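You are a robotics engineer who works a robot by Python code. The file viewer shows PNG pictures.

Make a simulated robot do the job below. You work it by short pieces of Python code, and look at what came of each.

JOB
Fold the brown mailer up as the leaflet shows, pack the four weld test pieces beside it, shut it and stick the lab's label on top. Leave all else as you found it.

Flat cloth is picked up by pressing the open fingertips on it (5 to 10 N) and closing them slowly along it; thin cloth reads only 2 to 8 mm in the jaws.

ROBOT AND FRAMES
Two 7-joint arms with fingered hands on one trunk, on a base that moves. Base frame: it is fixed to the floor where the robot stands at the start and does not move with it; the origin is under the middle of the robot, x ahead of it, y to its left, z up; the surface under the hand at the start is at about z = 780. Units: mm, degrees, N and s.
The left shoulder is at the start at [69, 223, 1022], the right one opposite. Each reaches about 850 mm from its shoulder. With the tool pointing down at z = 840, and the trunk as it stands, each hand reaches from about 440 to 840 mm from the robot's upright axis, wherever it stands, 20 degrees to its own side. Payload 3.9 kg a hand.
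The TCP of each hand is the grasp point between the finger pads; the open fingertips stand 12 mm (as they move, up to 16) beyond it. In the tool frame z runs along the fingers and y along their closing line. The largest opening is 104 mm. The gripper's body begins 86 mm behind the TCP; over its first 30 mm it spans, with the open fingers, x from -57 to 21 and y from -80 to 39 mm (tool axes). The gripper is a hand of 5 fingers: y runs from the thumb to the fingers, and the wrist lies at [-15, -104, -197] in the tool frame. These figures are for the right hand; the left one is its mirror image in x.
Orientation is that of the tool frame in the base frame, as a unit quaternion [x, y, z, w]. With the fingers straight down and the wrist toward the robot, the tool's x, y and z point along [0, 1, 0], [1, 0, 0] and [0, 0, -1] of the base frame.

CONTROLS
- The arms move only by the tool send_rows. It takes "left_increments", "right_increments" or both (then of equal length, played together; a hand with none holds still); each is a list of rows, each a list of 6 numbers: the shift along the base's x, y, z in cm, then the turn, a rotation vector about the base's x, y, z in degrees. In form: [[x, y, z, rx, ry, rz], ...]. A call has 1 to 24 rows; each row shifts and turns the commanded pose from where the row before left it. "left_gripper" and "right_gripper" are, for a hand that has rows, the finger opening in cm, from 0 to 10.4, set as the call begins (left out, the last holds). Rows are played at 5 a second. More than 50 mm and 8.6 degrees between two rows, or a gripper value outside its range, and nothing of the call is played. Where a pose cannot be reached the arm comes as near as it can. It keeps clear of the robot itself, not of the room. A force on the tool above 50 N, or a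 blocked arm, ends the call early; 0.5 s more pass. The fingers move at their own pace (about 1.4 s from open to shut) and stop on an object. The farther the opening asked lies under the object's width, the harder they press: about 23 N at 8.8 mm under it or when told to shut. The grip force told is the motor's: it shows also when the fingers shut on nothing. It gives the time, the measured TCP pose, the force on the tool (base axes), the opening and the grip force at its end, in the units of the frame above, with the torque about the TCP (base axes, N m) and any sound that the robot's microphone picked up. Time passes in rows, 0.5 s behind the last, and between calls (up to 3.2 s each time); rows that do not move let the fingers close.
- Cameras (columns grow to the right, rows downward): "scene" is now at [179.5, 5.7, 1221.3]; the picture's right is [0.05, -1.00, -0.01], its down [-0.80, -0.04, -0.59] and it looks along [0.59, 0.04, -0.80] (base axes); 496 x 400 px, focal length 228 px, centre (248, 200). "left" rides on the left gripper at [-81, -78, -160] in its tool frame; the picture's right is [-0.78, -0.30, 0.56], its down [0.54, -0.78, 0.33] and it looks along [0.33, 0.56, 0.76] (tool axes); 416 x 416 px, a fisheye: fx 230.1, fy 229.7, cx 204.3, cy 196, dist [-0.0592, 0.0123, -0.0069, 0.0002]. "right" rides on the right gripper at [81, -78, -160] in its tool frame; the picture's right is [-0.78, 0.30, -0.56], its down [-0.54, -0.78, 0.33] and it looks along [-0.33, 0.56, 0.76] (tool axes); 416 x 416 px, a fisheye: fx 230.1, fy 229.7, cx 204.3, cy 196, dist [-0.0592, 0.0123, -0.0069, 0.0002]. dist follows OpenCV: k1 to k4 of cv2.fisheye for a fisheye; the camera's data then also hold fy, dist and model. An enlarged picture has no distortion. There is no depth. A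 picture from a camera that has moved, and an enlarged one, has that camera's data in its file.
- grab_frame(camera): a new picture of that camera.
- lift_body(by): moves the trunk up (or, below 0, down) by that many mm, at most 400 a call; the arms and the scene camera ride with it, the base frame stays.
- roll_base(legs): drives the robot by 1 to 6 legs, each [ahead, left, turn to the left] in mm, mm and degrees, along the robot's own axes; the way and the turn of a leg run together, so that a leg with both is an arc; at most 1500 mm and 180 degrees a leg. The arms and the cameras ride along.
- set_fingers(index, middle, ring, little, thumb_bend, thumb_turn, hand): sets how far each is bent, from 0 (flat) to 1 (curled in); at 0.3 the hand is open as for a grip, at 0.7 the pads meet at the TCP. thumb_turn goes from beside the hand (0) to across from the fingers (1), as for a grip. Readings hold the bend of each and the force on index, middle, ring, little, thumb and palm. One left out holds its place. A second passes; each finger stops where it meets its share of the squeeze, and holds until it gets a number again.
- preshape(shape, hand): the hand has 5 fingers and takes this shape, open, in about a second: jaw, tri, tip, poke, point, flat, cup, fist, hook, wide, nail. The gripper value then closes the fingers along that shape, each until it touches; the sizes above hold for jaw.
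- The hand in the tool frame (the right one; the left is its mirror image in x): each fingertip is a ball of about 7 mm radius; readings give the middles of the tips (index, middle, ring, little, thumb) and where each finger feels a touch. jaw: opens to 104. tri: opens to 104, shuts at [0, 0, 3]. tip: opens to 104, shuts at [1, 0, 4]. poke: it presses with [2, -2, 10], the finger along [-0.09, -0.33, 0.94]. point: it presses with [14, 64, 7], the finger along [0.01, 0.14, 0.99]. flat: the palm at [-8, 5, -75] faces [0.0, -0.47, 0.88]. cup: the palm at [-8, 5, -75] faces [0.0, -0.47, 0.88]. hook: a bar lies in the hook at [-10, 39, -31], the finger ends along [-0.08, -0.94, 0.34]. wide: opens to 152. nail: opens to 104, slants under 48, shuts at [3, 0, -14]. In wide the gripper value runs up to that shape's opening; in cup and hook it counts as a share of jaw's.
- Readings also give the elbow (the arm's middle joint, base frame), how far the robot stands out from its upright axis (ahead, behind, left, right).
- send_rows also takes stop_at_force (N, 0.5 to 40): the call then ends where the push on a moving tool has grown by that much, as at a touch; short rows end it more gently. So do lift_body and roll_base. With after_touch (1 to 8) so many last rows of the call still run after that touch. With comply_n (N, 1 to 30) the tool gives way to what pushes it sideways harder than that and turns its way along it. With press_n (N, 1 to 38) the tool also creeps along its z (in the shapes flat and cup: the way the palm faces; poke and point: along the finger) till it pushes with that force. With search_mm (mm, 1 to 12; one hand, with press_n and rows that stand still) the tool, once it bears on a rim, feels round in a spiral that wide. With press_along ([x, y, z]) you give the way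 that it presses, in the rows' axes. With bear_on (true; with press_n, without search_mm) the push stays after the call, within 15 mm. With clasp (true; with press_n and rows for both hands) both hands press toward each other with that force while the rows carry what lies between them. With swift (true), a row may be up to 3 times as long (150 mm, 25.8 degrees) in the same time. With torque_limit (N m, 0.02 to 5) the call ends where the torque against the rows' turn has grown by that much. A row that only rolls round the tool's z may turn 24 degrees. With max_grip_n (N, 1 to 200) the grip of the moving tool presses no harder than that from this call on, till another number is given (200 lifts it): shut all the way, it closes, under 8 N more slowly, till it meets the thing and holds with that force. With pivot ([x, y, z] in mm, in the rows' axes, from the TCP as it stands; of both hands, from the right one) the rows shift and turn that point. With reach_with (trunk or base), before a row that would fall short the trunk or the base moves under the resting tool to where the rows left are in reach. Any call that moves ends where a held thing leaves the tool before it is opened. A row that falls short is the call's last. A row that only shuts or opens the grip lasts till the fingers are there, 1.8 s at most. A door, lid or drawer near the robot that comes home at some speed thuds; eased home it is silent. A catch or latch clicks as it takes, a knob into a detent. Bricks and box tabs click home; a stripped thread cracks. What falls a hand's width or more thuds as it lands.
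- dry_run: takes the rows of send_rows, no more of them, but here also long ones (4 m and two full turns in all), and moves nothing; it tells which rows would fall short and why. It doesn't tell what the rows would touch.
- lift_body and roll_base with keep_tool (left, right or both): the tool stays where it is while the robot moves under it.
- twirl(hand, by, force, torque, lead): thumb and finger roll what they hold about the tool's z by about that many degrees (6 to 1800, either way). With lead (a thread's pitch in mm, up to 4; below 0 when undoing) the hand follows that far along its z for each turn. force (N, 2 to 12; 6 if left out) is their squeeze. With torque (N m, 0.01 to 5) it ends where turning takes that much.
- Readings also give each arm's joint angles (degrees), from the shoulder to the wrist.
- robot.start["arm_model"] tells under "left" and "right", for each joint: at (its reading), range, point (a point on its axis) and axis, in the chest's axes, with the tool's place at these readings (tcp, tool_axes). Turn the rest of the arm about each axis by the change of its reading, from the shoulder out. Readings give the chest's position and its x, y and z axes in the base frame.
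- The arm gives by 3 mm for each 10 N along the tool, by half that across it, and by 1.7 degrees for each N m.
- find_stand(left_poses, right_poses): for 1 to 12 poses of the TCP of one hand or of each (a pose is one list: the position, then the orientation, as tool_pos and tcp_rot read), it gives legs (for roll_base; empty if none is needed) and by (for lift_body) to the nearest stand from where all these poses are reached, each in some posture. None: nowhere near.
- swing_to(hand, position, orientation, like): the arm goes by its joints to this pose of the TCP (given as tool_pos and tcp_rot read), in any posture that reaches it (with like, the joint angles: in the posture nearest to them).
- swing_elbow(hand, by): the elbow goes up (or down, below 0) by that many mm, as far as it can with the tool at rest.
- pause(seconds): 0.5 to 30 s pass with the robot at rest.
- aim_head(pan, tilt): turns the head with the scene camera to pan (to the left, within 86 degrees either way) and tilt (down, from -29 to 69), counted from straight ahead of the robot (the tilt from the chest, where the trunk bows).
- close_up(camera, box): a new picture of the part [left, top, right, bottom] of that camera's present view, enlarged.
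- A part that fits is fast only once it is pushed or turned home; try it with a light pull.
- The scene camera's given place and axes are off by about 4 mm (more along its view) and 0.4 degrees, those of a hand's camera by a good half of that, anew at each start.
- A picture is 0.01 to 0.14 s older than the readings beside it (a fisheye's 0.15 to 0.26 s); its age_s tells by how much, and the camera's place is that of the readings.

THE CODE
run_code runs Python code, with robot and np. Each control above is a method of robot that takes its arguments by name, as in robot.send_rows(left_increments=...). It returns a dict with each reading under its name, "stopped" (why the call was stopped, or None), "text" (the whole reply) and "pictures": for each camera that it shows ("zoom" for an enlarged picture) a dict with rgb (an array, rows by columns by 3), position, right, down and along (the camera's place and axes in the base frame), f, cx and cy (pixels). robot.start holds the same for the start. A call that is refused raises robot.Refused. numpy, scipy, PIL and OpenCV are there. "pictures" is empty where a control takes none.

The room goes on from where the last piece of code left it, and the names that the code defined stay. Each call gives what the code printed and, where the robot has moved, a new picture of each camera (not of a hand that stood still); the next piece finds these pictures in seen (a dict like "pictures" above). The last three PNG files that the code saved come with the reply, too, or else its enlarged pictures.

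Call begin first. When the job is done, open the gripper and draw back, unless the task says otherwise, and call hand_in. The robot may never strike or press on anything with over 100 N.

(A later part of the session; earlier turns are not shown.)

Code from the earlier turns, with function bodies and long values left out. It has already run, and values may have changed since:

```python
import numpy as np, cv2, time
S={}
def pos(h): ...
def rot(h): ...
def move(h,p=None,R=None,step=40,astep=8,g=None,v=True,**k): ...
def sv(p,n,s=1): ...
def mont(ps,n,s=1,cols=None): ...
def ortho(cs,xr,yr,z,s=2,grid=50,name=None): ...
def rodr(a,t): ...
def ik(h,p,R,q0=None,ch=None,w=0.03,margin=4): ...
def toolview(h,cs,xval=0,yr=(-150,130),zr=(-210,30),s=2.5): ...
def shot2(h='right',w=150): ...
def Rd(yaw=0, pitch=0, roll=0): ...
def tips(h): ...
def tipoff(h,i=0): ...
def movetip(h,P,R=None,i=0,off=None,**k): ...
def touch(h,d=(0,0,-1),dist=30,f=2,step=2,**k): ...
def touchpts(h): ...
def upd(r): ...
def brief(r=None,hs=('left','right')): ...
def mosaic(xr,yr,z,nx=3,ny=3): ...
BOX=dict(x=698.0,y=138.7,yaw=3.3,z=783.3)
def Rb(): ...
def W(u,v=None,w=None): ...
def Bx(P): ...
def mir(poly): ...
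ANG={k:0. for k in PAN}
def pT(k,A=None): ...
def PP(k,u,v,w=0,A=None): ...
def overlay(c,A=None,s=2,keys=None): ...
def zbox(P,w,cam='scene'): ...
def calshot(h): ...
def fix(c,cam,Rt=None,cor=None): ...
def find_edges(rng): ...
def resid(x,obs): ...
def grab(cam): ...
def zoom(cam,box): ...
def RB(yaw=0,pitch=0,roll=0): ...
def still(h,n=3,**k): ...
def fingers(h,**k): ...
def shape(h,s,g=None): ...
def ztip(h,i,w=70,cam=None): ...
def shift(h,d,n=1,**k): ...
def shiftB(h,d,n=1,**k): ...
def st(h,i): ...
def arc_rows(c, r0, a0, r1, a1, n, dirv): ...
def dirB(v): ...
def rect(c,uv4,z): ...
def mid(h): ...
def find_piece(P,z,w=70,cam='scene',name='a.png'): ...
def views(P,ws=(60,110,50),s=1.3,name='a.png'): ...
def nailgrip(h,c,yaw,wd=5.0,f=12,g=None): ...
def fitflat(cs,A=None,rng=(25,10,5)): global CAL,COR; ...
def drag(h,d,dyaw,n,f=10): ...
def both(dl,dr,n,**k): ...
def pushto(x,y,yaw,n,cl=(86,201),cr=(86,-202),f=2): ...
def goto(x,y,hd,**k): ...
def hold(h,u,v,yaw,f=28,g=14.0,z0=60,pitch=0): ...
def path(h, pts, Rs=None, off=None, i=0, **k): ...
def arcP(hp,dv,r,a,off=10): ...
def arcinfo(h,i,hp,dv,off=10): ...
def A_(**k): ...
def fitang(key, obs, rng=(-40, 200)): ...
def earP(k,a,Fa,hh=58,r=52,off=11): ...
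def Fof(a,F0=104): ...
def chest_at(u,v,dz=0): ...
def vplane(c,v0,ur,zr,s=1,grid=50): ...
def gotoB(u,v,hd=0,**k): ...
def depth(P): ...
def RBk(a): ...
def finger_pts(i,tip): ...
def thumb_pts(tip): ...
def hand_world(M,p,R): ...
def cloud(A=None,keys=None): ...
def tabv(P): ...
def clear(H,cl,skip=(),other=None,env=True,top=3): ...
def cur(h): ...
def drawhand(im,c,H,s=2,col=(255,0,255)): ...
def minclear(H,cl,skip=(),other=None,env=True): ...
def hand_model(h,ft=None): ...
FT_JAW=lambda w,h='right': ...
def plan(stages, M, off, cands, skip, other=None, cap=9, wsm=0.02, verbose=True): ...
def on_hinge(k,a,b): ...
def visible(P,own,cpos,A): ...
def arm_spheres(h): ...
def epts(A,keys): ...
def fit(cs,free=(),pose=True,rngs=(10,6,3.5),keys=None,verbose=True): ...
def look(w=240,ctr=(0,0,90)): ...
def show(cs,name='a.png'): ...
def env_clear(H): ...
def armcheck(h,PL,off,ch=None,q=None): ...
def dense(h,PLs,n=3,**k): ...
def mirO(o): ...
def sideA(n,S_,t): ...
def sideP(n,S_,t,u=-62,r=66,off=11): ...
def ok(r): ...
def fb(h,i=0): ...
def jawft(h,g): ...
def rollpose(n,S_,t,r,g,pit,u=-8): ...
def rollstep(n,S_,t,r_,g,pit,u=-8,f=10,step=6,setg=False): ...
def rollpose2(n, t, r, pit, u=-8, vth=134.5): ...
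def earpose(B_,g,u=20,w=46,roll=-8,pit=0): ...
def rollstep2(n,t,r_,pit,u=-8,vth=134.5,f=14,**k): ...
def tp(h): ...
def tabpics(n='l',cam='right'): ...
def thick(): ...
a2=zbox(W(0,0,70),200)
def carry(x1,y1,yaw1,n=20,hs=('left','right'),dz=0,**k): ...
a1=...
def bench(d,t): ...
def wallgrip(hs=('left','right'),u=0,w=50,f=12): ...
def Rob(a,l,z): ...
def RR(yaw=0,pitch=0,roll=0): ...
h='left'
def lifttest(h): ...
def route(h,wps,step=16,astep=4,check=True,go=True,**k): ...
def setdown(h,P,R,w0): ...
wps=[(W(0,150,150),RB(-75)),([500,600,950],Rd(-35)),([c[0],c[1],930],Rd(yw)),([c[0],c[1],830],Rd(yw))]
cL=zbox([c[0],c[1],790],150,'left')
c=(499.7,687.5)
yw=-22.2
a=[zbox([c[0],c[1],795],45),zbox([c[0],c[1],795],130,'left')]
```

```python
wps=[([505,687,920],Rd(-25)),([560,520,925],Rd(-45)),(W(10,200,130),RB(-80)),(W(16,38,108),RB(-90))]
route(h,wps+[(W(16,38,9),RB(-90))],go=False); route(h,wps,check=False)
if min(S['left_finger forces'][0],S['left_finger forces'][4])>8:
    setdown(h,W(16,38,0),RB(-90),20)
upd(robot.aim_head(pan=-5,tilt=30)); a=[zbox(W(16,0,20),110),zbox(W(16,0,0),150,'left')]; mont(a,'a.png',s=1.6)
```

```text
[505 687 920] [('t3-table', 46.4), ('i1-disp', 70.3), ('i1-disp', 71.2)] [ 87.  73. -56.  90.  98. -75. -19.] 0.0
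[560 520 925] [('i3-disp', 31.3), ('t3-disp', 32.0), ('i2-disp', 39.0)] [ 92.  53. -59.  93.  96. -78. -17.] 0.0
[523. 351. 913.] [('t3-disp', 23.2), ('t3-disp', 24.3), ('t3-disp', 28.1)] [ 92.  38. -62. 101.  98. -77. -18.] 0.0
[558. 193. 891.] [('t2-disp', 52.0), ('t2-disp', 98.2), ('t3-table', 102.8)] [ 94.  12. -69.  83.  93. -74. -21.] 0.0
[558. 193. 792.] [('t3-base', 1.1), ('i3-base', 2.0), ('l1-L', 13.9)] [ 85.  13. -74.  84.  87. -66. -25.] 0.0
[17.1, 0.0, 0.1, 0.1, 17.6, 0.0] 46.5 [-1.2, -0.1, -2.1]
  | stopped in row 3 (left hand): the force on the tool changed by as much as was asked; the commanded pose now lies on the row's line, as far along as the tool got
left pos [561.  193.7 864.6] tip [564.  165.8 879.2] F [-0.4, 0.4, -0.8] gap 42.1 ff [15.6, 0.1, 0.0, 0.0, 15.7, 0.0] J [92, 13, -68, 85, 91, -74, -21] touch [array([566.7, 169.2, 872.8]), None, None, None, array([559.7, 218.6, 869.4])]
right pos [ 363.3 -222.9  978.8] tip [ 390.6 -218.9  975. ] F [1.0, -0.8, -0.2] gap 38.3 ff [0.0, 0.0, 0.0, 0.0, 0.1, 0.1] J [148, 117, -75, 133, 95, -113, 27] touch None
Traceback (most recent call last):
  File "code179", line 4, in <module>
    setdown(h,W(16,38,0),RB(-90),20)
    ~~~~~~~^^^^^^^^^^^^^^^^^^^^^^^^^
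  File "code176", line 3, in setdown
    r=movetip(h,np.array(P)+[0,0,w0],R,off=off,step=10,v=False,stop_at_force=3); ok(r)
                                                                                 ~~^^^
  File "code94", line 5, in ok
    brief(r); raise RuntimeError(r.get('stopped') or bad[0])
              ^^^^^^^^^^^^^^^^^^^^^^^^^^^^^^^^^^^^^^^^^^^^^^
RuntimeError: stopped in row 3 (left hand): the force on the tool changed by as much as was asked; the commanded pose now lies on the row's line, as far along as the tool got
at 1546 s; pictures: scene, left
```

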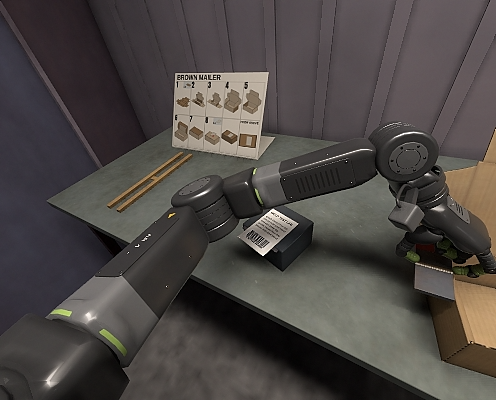

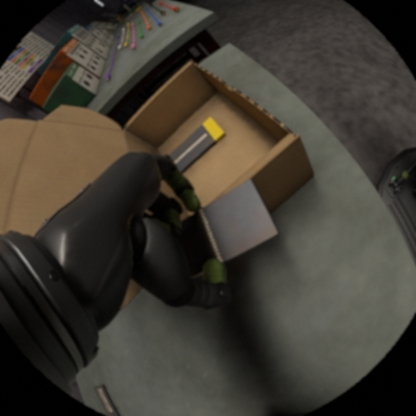

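```python
upd(robot.aim_head(pan=-10,tilt=30)); print(S['left_force'],S['left_finger forces'],S['left_finger_gap'],Bx(tips('left')[0]),Bx(tips('left')[4]))
old=dict(BOX); BOX.update(x=565,y=60)
cs=look(); fit(cs,[],rngs=(30,20,12,8)); fit(cs,['B','L','Wl']); show(cs)
sv(zbox(pos('left'),70),'b.png',2)
```

```text
[0.0, 1.2, -0.4] [15.7, 0.0, 0.0, 0.0, 15.8, 0.0] 42.1 [17.17249273 10.11880343 95.95765277] [18.04340287 68.42345246 94.42487194]
n 324 med 1.51 {'x': 579.9, 'y': 46.8, 'yaw': 18.6, 'z': 783.3} {}
n 315 med 0.68 {'x': 579.8, 'y': 47.8, 'yaw': 19.0, 'z': 783.3} {'B': 90.0, 'L': -22.8, 'Wl': -29.6}
at 1548 s; pictures: scene, a.png, b.png
```

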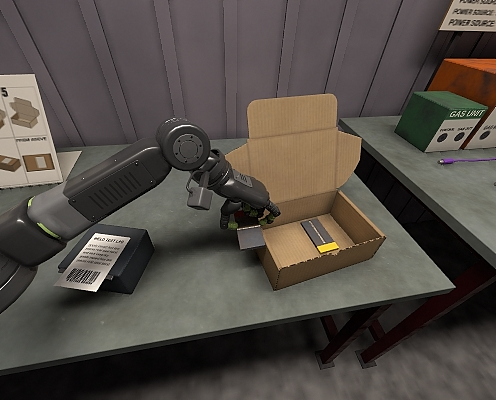

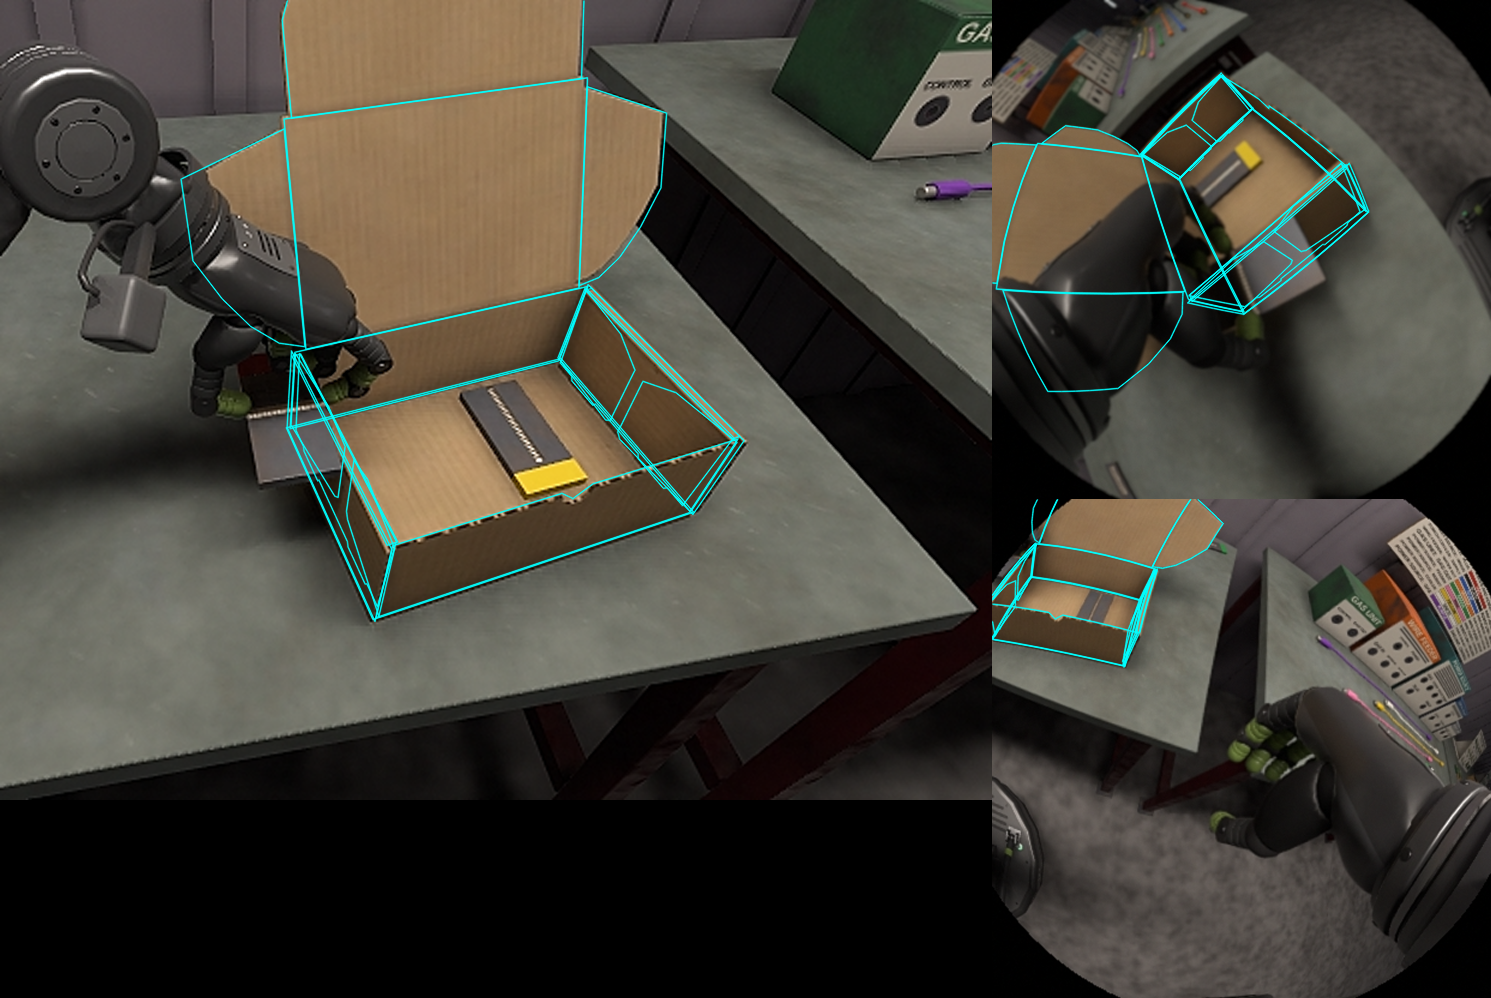

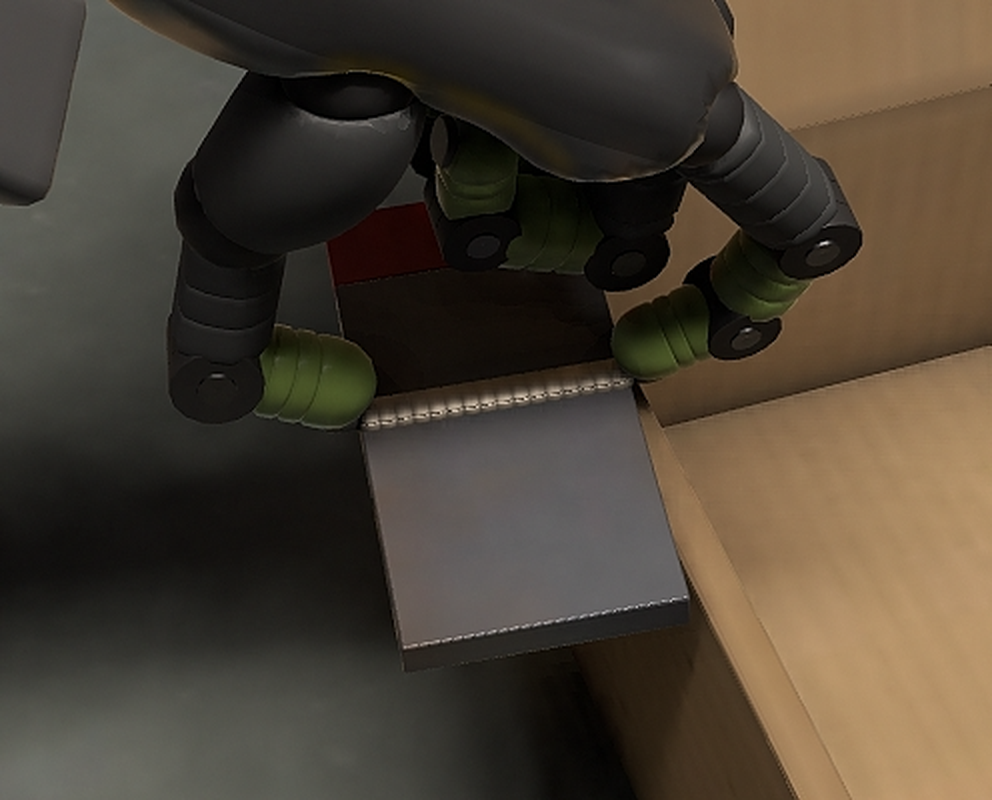

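```python
r=shift(h,[0,0,18],6); r=upd(robot.pause(seconds=1)); print(S['left_mean force'],S['left_finger forces'],S['left_finger_gap'],S['left_ft_torque'],tp(h))
cs=look(); ANG['Wl']=0; fit(cs,['B','L'],keys=['base','F','B','L','T','Sl','Sr','Wr']); show(cs)
print(clear(cur(h),cloud(),top=5), S['chest position'])
mont([zbox(pos('left'),70),zbox(W(110,150,150),70,'right')],'b.png',1.6)
```

```text
[-0.1, 0.84, -3.21] [14.1, 0.0, 0.1, 0.0, 15.0, 0.0] 42.0 [-0.02, 0.03, -0.02] [[27.4, 120.0, 104.8], None, None, None, [32.9, 169.5, 103.2]]
n 202 med 0.47 {'x': 579.3, 'y': 48.3, 'yaw': 18.9, 'z': 783.3} {'B': 90.0, 'L': -22.2}
[('i3-Rl', 21.1), ('l1-Wl', 23.5), ('l2-Wl', 24.5), ('t3-table', 105.1), ('t2-disp', 150.0)] [81.5, 200.6, 1025.0]
at 1551 s; pictures: scene, left, a.png, b.png
```

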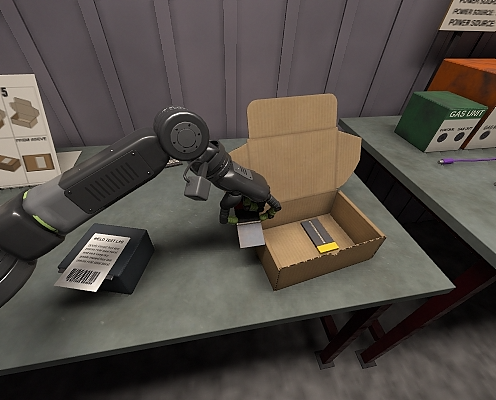

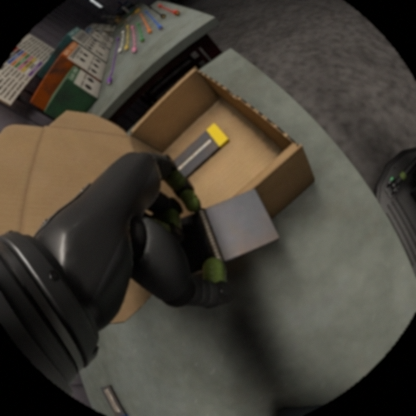

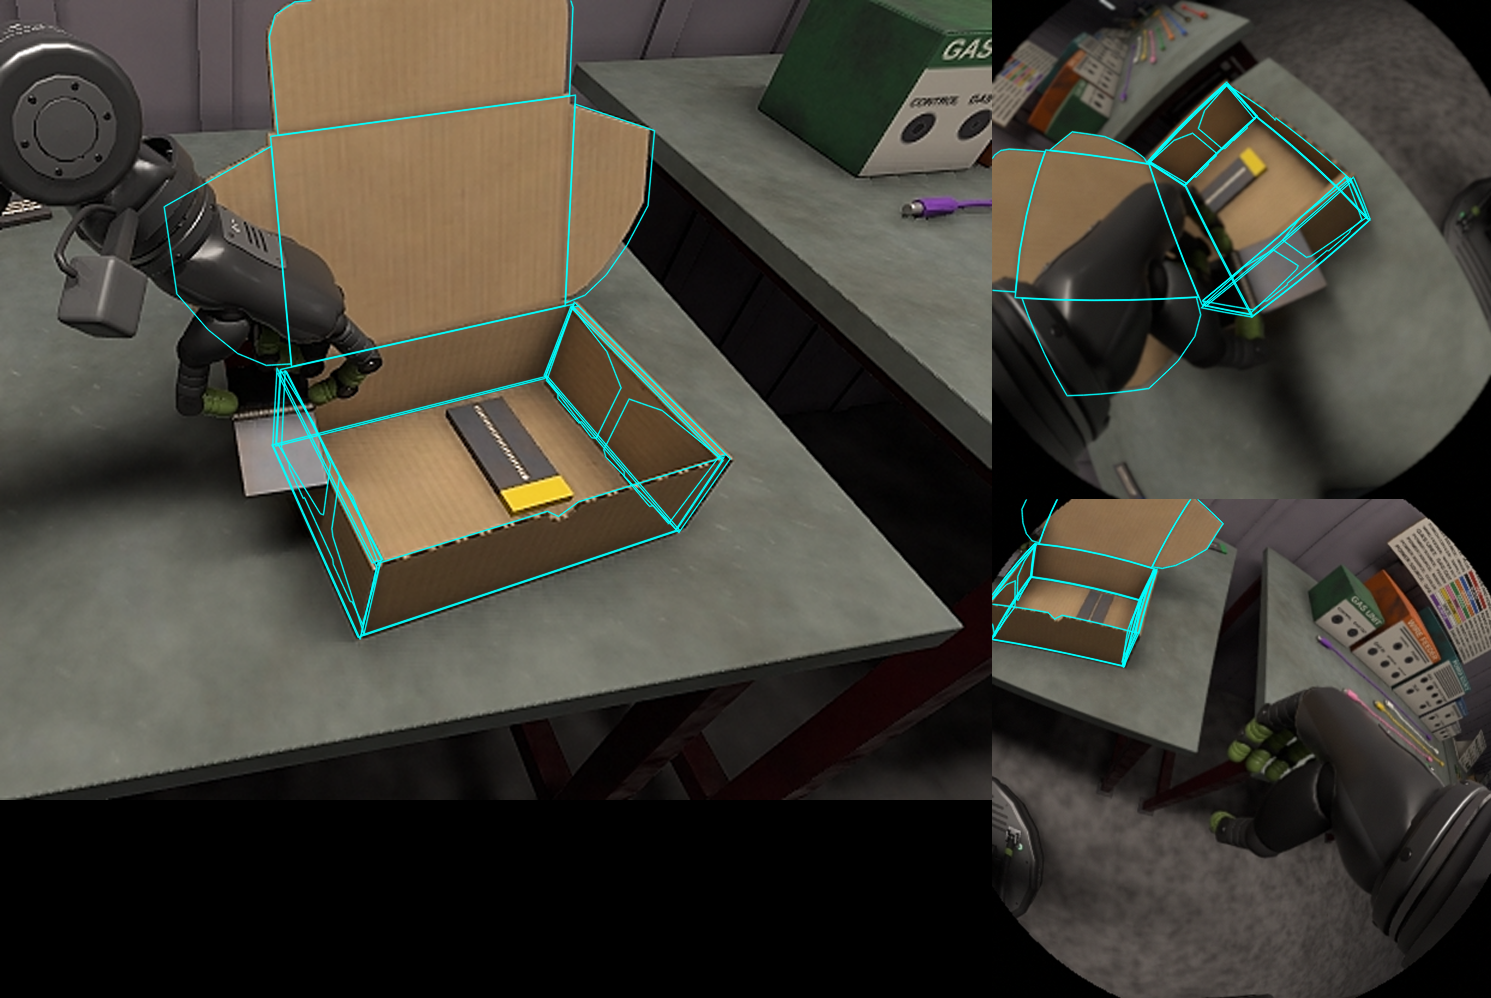

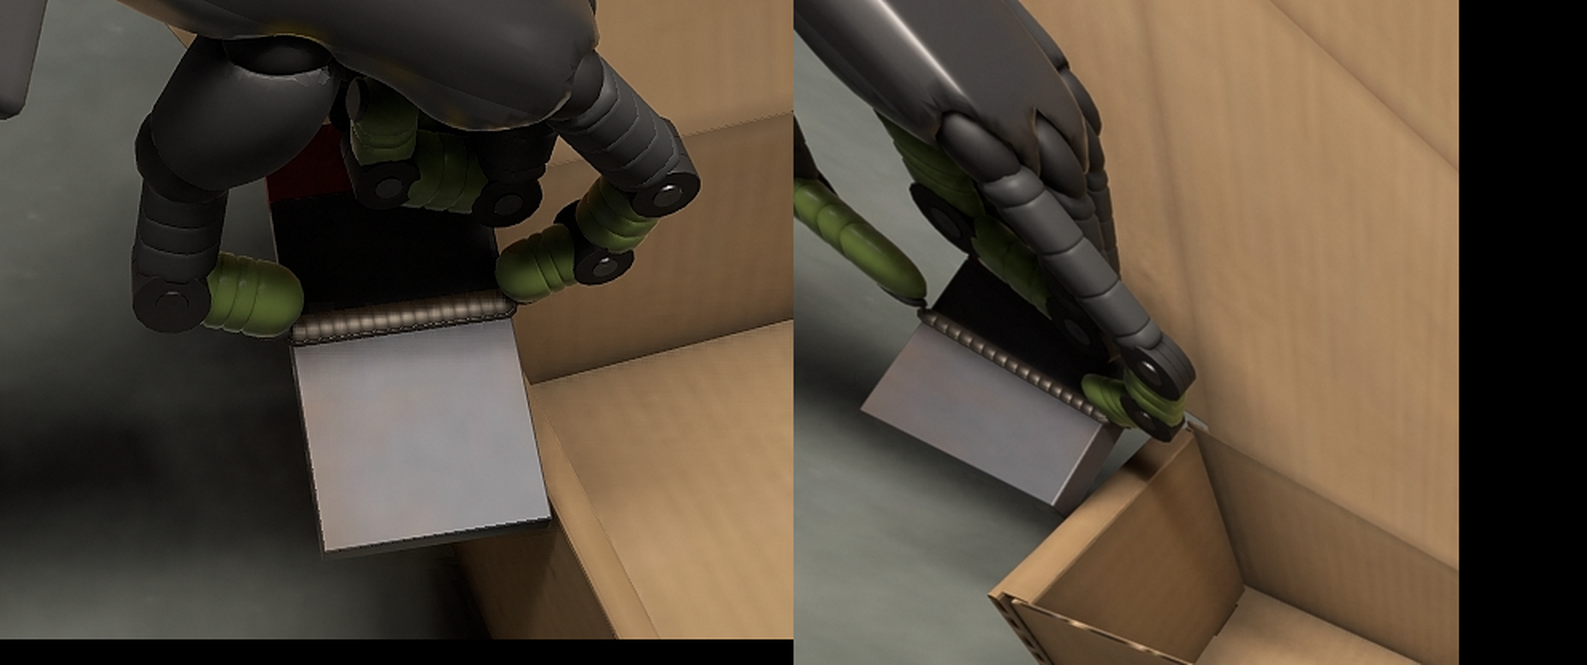

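```python
off=mid(h); ok(shift(h,[0,0,20],8)); print(S['left_force'],S['left_finger forces'])
wz=Bx(pos(h)+rot(h).apply(off))[2]; print(wz)
ok(movetip(h,W(14,38,wz),RB(-90),off=off,step=6,astep=1,v=False)); print(S['left_force'],S['left_finger forces'],S['left_finger_gap'])
a1=zbox(pos('left'),90)
r=movetip(h,W(14,38,52),RB(-90),off=off,step=6,v=False); print(S['left_force'],S['left_finger forces'],S['left_finger_gap'])
for k in range(14):
    r=shift(h,[0,0,-3.5],2); wz=Bx(pos(h)+rot(h).apply(mid(h)))[2]; print(round(wz,1),S['left_force'],S['left_finger forces'][0],S['left_finger_gap']); brief(r,())
    if S['left_force'][2]>1.5 or wz<11: break
a2=zbox(pos('left'),90); mont([a1,a2,zbox(pos(h),130,'left')],'a.png',1.3)
```

```text
[1.1, 0.9, 0.1] [0.1, 0.0, 0.0, 0.0, 0.1, 0.1]
131.89692802182526
  | stopped in row 1 (left hand): the held thing left the tool; the commanded pose is now the measured one
left pos [560.5 194.5 902.1] tip [562.3 172.4 915.8] F [0.5, -0.1, 0.0] gap 29.6 ff [0.0, 0.1, 0.1, 0.0, 0.0, 0.0] J [96, 12, -65, 83, 93, -77, -20] touch None
right pos [ 363.2 -222.8  979. ] tip [ 390.5 -218.8  975.1] F [0.5, -0.4, -0.2] gap 38.3 ff [0.1, 0.0, 0.0, 0.0, 0.0, 0.0] J [148, 117, -75, 133, 95, -113, 27] touch None
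Traceback (most recent call last):
  File "code182", line 3, in <module>
    ok(movetip(h,W(14,38,wz),RB(-90),off=off,step=6,astep=1,v=False)); print(S['left_force'],S['left_finger forces'],S['left_finger_gap'])
    ~~^^^^^^^^^^^^^^^^^^^^^^^^^^^^^^^^^^^^^^^^^^^^^^^^^^^^^^^^^^^^^^^
  File "code94", line 5, in ok
    brief(r); raise RuntimeError(r.get('stopped') or bad[0])
              ^^^^^^^^^^^^^^^^^^^^^^^^^^^^^^^^^^^^^^^^^^^^^^
RuntimeError: stopped in row 1 (left hand): the held thing left the tool; the commanded pose is now the measured one
at 1554 s; pictures: scene, left
```

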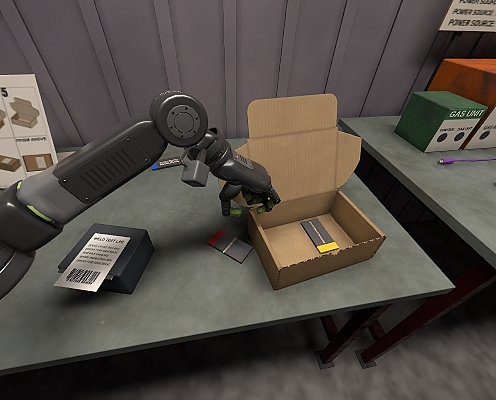

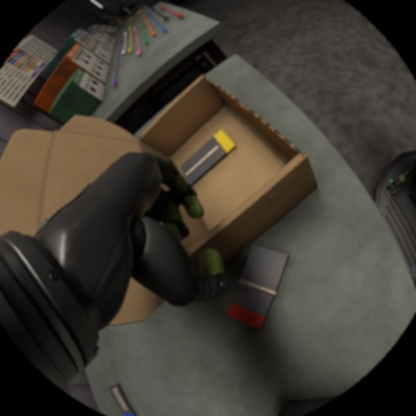

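```python
h='left'; still(h,3,left_gripper=5.7,max_grip_n=200)
ok(move(h,W(-10,290,150),RB(-60),v=False))
cs=look(); fit(cs,[],rngs=(15,8)); fit(cs,['B','L','Wl','Wr']); show(cs,'b.png')
c_=find_piece(W(30,185,0)[:2],788.5,w=60,name='a.png')
```

```text
n 396 med 1.17 {'x': 580.4, 'y': 47.7, 'yaw': 19.1, 'z': 783.3} {}
n 385 med 0.53 {'x': 579.8, 'y': 47.1, 'yaw': 18.7, 'z': 783.3} {'B': 88.6, 'L': -21.6, 'Wl': -5.5, 'Wr': -1.1}
at 1556 s; pictures: scene, left, b.png, a.png
```

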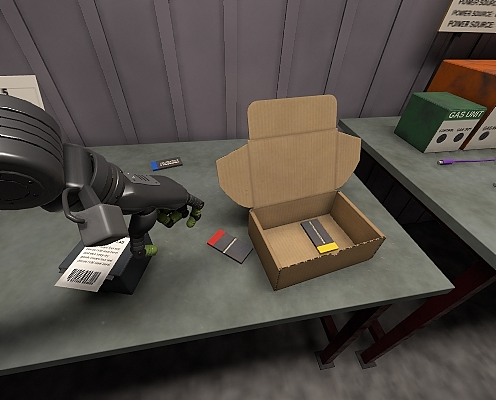

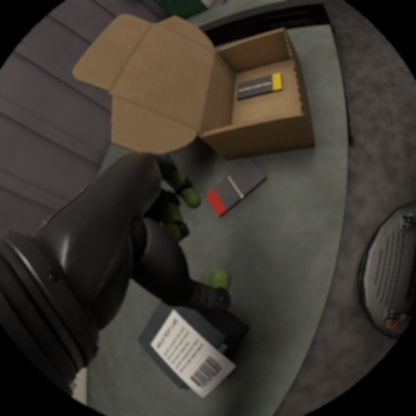

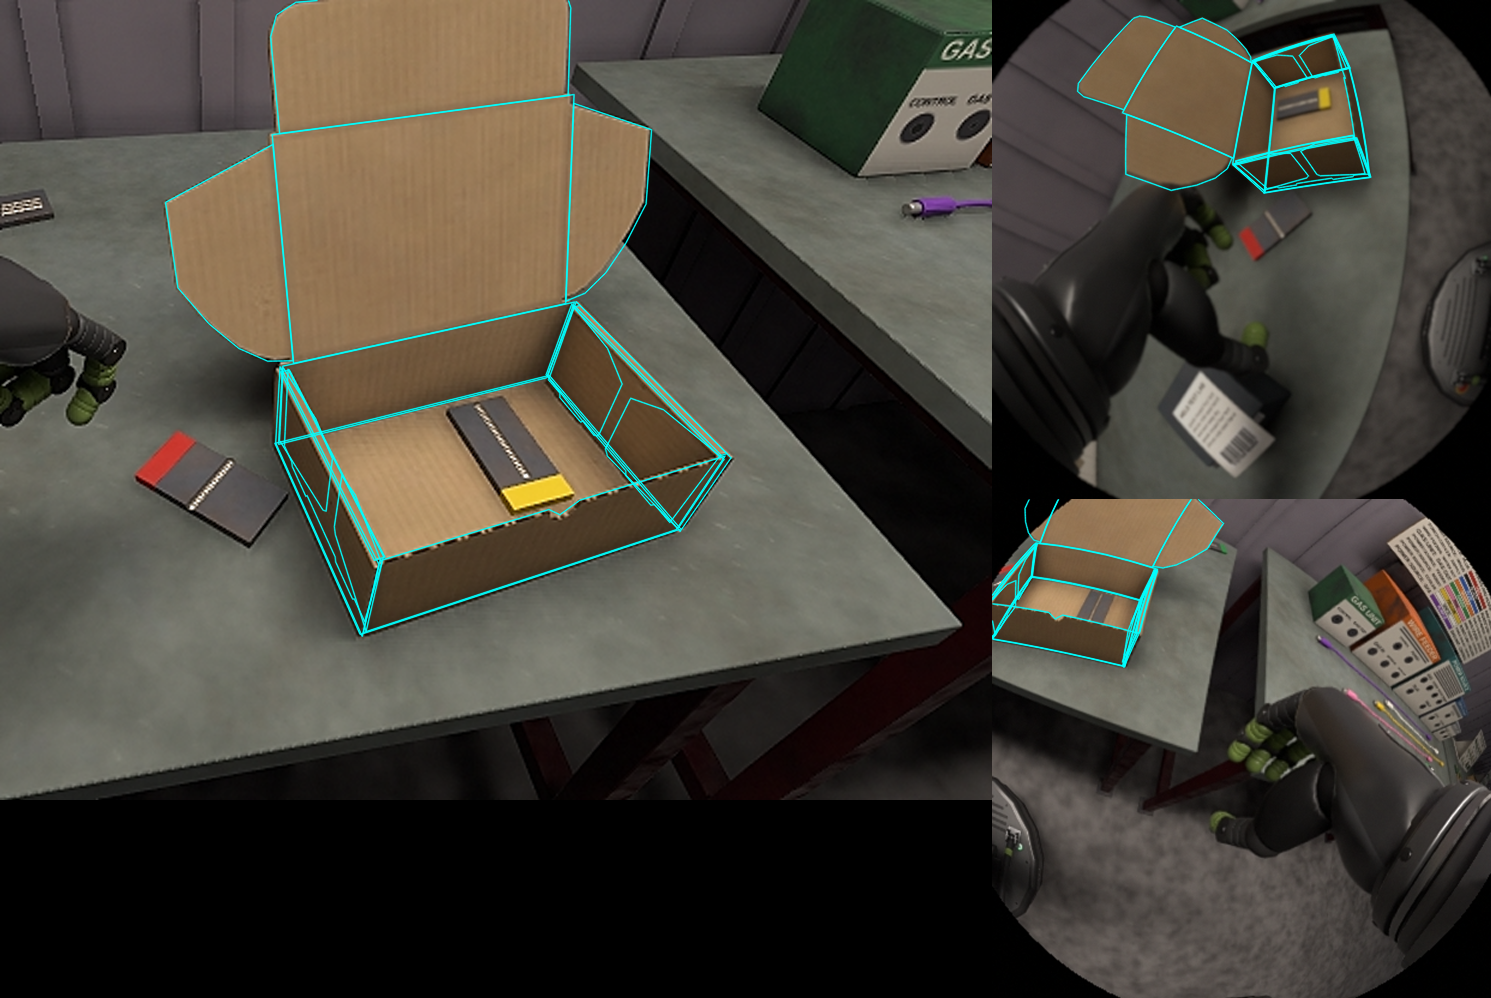

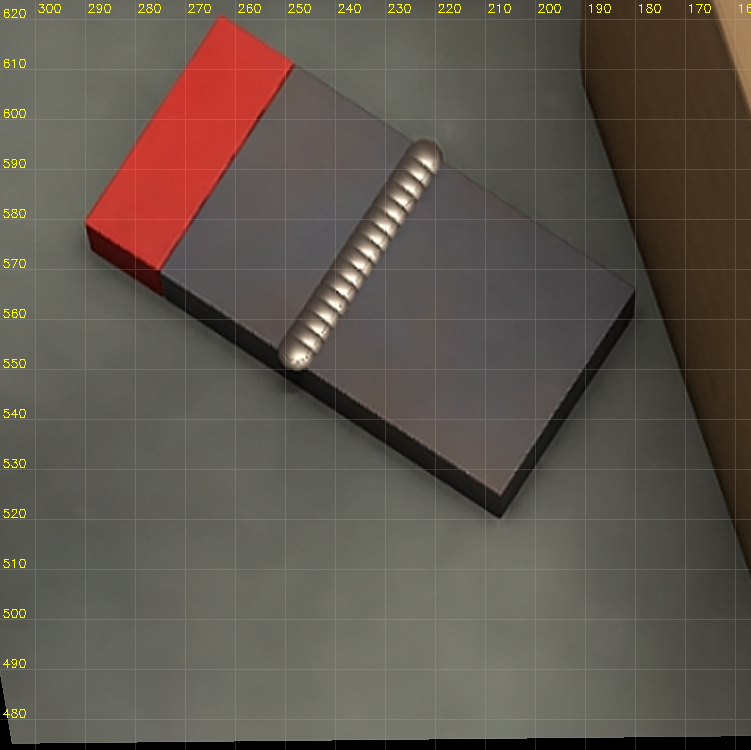

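```python
cl=cloud(); c=(573,235); yw=-33.7
for nm,ft,off in (('nail',None,mid(h)),('jaw',jawft('left',57),np.array([4,0,3.]))):
    M=hand_model(h,ft)
    for pit,roll in ((0,0),(10,0),(0,-10),(0,10)):
        R=Rd(yw,pit,roll); print(nm,pit,roll,clear(hand_world(M,np.array([c[0],c[1],788])-R.apply(off),R),cl,env=False,top=3))
```

```text
nail 0 0 [('i1-Sl', -1.6), ('i2-Sl', -0.6), ('i3-Sl', 6.6)]
nail 10 0 [('i1-Sl', 2.3), ('i2-Sl', 3.3), ('i3-Sl', 8.1)]
nail 0 -10 [('i1-Sl', 3.7), ('i2-Sl', 4.7), ('i3-Sl', 7.5)]
nail 0 10 [('i1-Sl', -6.0), ('i2-Sl', -5.0), ('i3-Sl', 5.9)]
jaw 0 0 [('i1-Sl', 3.0), ('i2-Sl', 4.0), ('m1-Wl', 4.7)]
jaw 10 0 [('i1-Sl', 8.8), ('i2-Sl', 9.3), ('i3-Sl', 9.8)]
jaw 0 -10 [('i1-Sl', 7.1), ('palm-Wl', 7.9), ('i2-Sl', 8.1)]
jaw 0 10 [('i1-Sl', -0.9), ('i2-Sl', 0.1), ('palm-Wl', 5.1)]
at 1556 s; pictures: none, as the robot has not moved
```

```python
shape(h,'jaw',1.6); off=mid(h); R=Rd(-34)
p0=np.array([582.,250.]); print(clear(hand_world(hand_model(h),np.r_[p0,796]-R.apply(off),R),cl,top=3))
ok(movetip(h,[p0[0],p0[1],900],R,off=off,v=False)) if False else None
ok(movetip(h,[545,275,870],R,off=off,v=False)); ok(movetip(h,[p0[0],p0[1],812],R,off=off,v=False,step=15))
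r=touch(h,dist=22,f=3,step=1.5); brief(r,(h,)); still(h,3,press_n=7)
r=shift(h,[-80,32,0],14,press_n=7); brief(r,(h,))
ok(shift(h,[0,0,70],4)); ok(shift(h,[-20,40,20],2))
c_=find_piece((495,268),788.5,w=70,name='a.png')
```

```text
[('palm-Wl', 4.1), ('i1-Wl', 4.3), ('m1-Wl', 6.1)]
  | stopped in row 13 (left hand): the force on the tool changed by as much as was asked; the commanded pose now lies on the row's line, as far along as the tool got
left pos [586.1 251.8 801.1] tip [595.  238.7 797.6] F [-0.7, 0.5, 0.3] gap 16.6 ff [0.0, 0.0, 0.0, 0.1, 0.7, 0.0] J [88, 22, -75, 100, 59, -69, 33] touch [None, None, None, None, array([568.5, 259. , 789.5])]
left pos [506.3 283.8 792.6] tip [516. 270. 789.] F [3.0, -1.0, 7.0] gap 15.5 ff [3.1, 0.0, 0.0, 0.0, 4.0, 0.0] J [83, 33, -75, 119, 54, -72, 41] touch [array([515.1, 265.8, 780.5]), None, None, None, array([489.3, 290.5, 780.5])]
at 1572 s; pictures: scene, left, a.png
```

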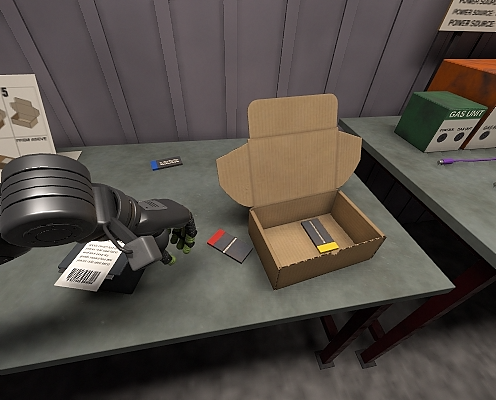

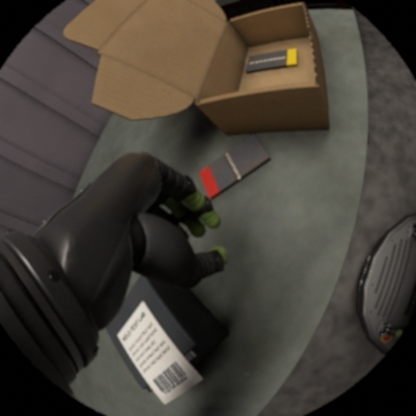

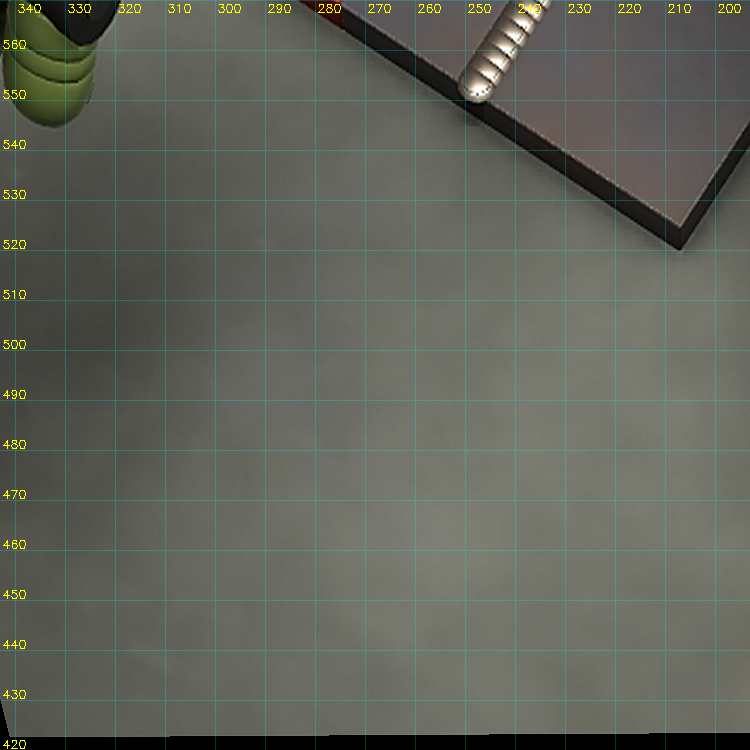

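```python
shape(h,'nail',5.6); off=mid(h); R=Rd(-33.7,0,-16); c=np.array([575.,238.]); M=hand_model(h)
for z in (870,830,789): print(clear(hand_world(M,np.r_[c,z]-R.apply(off),R),cl,top=3))
ok(movetip(h,[545,265,850],R,off=off,v=False)); ok(movetip(h,[c[0],c[1],812],R,off=off,v=False,step=12)); ok(movetip(h,[c[0],c[1],798],R,off=off,v=False,step=5))
r=touch(h,dist=14,f=2.5,step=1); still(h,3,press_n=3)
r=still(h,5,left_gripper=4.0,max_grip_n=7,press_n=3); brief(r,(h,))
r=shift(h,[-80,32,0],14,press_n=2); brief(r,(h,))
still(h,3,left_gripper=5.8,max_grip_n=200); ok(shift(h,[0,0,50],4)); 
ok(movetip(h,[495,270,840],Rd(-34),off=off,v=False))
cL=zbox([495,270,790],150,'left'); o=ortho(cL,(420,570),(195,345),788.5,5,10,'a.png')
```

```text
[('r1-Wl', -7.1), ('i2-Wl', -4.3), ('i3-Wl', -3.8)]
[('i1-Wl', -8.2), ('m1-Wl', -4.4), ('palm-Wl', -0.8)]
[('t3-table', 0.5), ('i1-Sl', 10.9), ('i2-Sl', 11.0)]
left pos [572.8 236.  779.4] tip [598.9 222.7 792.9] F [0.6, -0.3, 2.8] gap 44.0 ff [6.7, 0.1, 0.0, 0.1, 6.6, 0.1] J [80, 23, -69, 96, 68, -62, 28] touch [array([595.7, 225.2, 786.5]), None, None, None, array([554.4, 253.5, 786.4])]
left pos [493.4 268.  779.6] tip [520.1 253.4 793.1] F [1.8, 0.5, 0.8] gap 44.0 ff [7.0, 0.0, 0.0, 0.1, 5.2, 0.0] J [75, 35, -68, 115, 65, -64, 37] touch [array([517.5, 257. , 787. ]), None, None, None, array([475.4, 285.2, 785.6])]
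at 1594 s; pictures: scene, left, a.png
```

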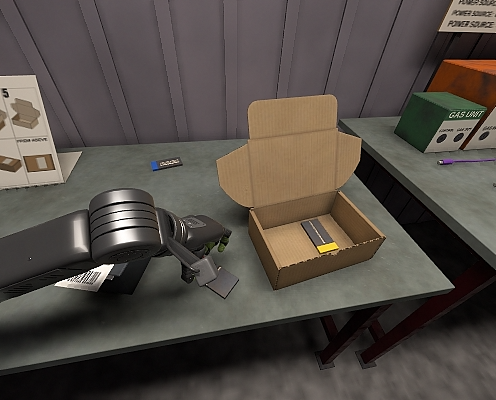

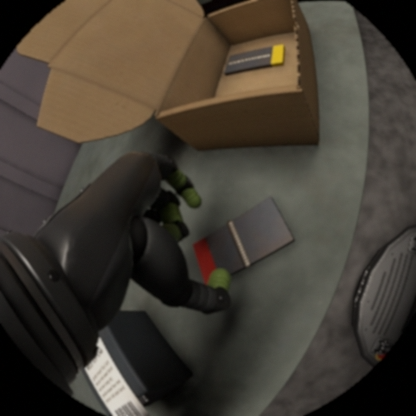

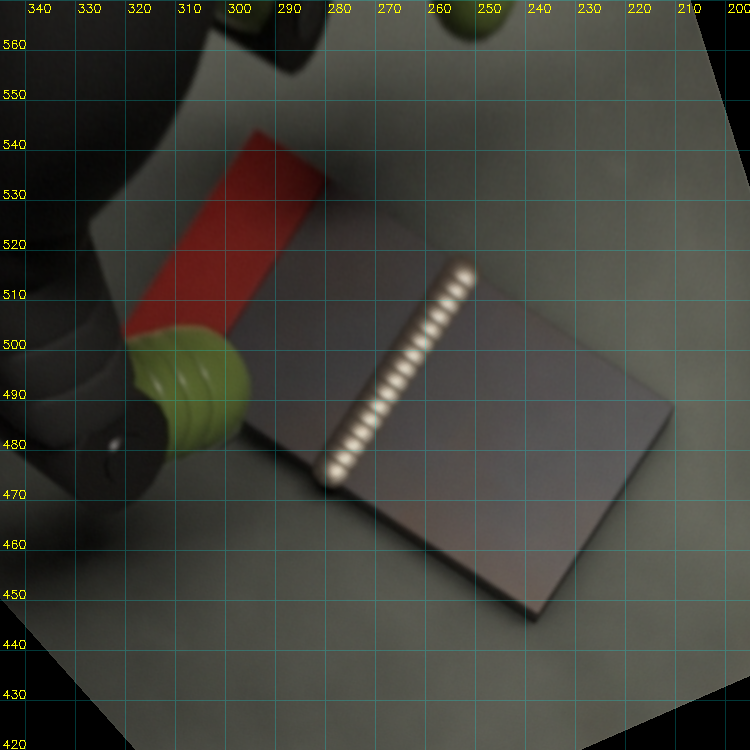

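```python
def tz(h): 
    T=tips(h); t=touchpts(h)
    return ' '.join('%s:%.1f/%s'%(n,T[i][2]-780.5,'-' if t[i] is None else '%.1f'%(t[i][2]-780.5)) for i,n in zip((0,1,2,4),'imrt'))
def trial(h,c,yaw,sh,op,pit,press,f,g=3.5,roll=0,lift=9):
    if S[h+'_shape']!=sh: shape(h,sh,op)
    else: still(h,3,**{h+'_gripper':op},max_grip_n=200)
    off=mid(h); off[0]=tipoff(h,4)[0]; R=Rd(yaw,pit,roll)
    ok(movetip(h,[c[0],c[1],812],R,off=off,v=False,step=15)); ok(movetip(h,[c[0],c[1],798],R,off=off,v=False))
    touch(h,dist=14,f=2.5,step=1); still(h,5,press_n=press,press_along=[0,0,-1]); print('down ',tz(h),S[h+'_finger forces'])
    still(h,8,**{h+'_gripper':g},max_grip_n=f,press_n=press,press_along=[0,0,-1]); still(h,5,press_n=press,press_along=[0,0,-1]); print('shut ',tz(h),S[h+'_finger forces'],S[h+'_finger_gap'],S[h+'_force'])
    n=0
    while S[h+'_force'][2]>-2.2 and n<14 and S[h+'_finger forces'][4]>1: shift(h,[0,0,2.5],2); n+=1
    print('up   ',n,tz(h),S[h+'_finger forces'],S[h+'_finger_gap'],S[h+'_force'])
    shift(h,[0,0,3],2); upd(robot.pause(seconds=1)); print('held ',tz(h),S[h+'_finger forces'],S[h+'_finger_gap'],S[h+'_mean force'])
    upd(robot.pause(seconds=8)); print('8s   ',tz(h),S[h+'_finger forces'],S[h+'_finger_gap'],S[h+'_mean force'])
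c=(495.5,265.5); yw=-33.5
trial(h,c,yw,'jaw',5.8,0,14,8)
upd(robot.aim_head(pan=0,tilt=32)); mont([zbox([c[0],c[1],790],50),zbox([c[0],c[1],790],110,'left'),zbox([c[0],c[1],790],30,'right')],'a.png',1.3)
```

```text
down  i:7.8/-0.8 m:7.5/-0.5 r:11.9/- t:8.0/0.0 [3.7, 2.0, 0.0, 0.1, 7.2, 0.0]
shut  i:7.6/5.1 m:8.0/6.8 r:11.4/8.0 t:9.1/3.9 [5.9, 2.6, 1.5, 0.0, 15.4, 0.0] 45.2 [-0.3, -1.0, 12.8]
up    6 i:13.4/5.6 m:13.2/6.3 r:18.0/- t:14.6/5.9 [1.3, 2.0, 0.0, 0.0, 1.0, 0.0] 35.8 [1.2, -1.0, 2.4]
Traceback (most recent call last):
  File "code187", line 17, in <module>
    trial(h,c,yw,'jaw',5.8,0,14,8)
    ~~~~~^^^^^^^^^^^^^^^^^^^^^^^^^
  File "code187", line 14, in trial
    shift(h,[0,0,3],2); upd(robot.pause(seconds=1)); print('held ',tz(h),S[h+'_finger forces'],S[h+'_finger_gap'],S[h+'_mean force'])
                                                                   ~~^^^
  File "code187", line 3, in tz
    return ' '.join('%s:%.1f/%s'%(n,T[i][2]-780.5,'-' if t[i] is None else '%.1f'%(t[i][2]-780.5)) for i,n in zip((0,1,2,4),'imrt'))
           ~~~~~~~~^^^^^^^^^^^^^^^^^^^^^^^^^^^^^^^^^^^^^^^^^^^^^^^^^^^^^^^^^^^^^^^^^^^^^^^^^^^^^^^^^^^^^^^^^^^^^^^^^^^^^^^^^^^^^^^^^
  File "code187", line 3, in <genexpr>
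    return ' '.join('%s:%.1f/%s'%(n,T[i][2]-780.5,'-' if t[i] is None else '%.1f'%(t[i][2]-780.5)) for i,n in zip((0,1,2,4),'imrt'))
                                                         ~^^^
TypeError: 'NoneType' object is not subscriptable
at 1613 s; pictures: scene, left
```

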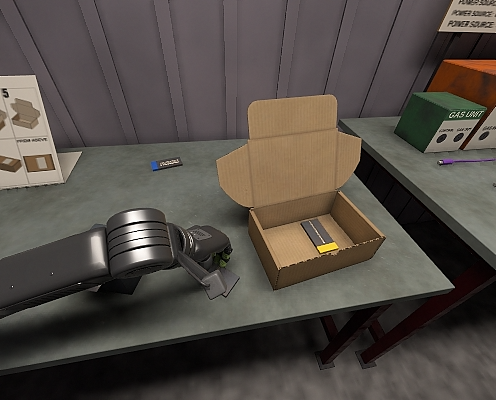

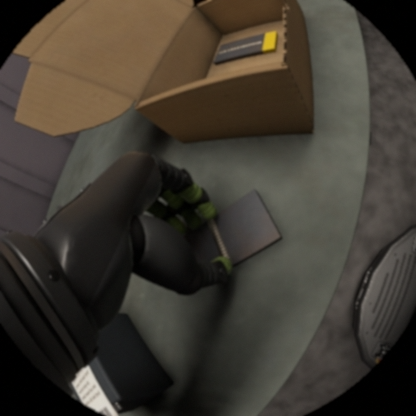

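```python
def tz(h): 
    T=tips(h); t=touchpts(h) or [None]*5
    return ' '.join('%s:%.1f/%s'%(n,T[i][2]-780.5,'-' if t[i] is None else '%.1f'%(t[i][2]-780.5)) for i,n in zip((0,1,2,4),'imrt'))
ok(shift(h,[0,0,40],3)); shape(h,'nail',5.7)
ok(move(h,[520,330,960],Rd(-20),v=False)); ok(move(h,[520,640,960],Rd(-15),v=False))
upd(robot.aim_head(pan=22,tilt=32))
d1=zbox([480,470,850],100); d2=zbox([480,470,850],170,'left'); mont([d1,d2],'a.png',2)
c_=find_piece((495,266),788.5,w=70,name='b.png')
```

```text
at 1623 s; pictures: scene, left, a.png, b.png
```

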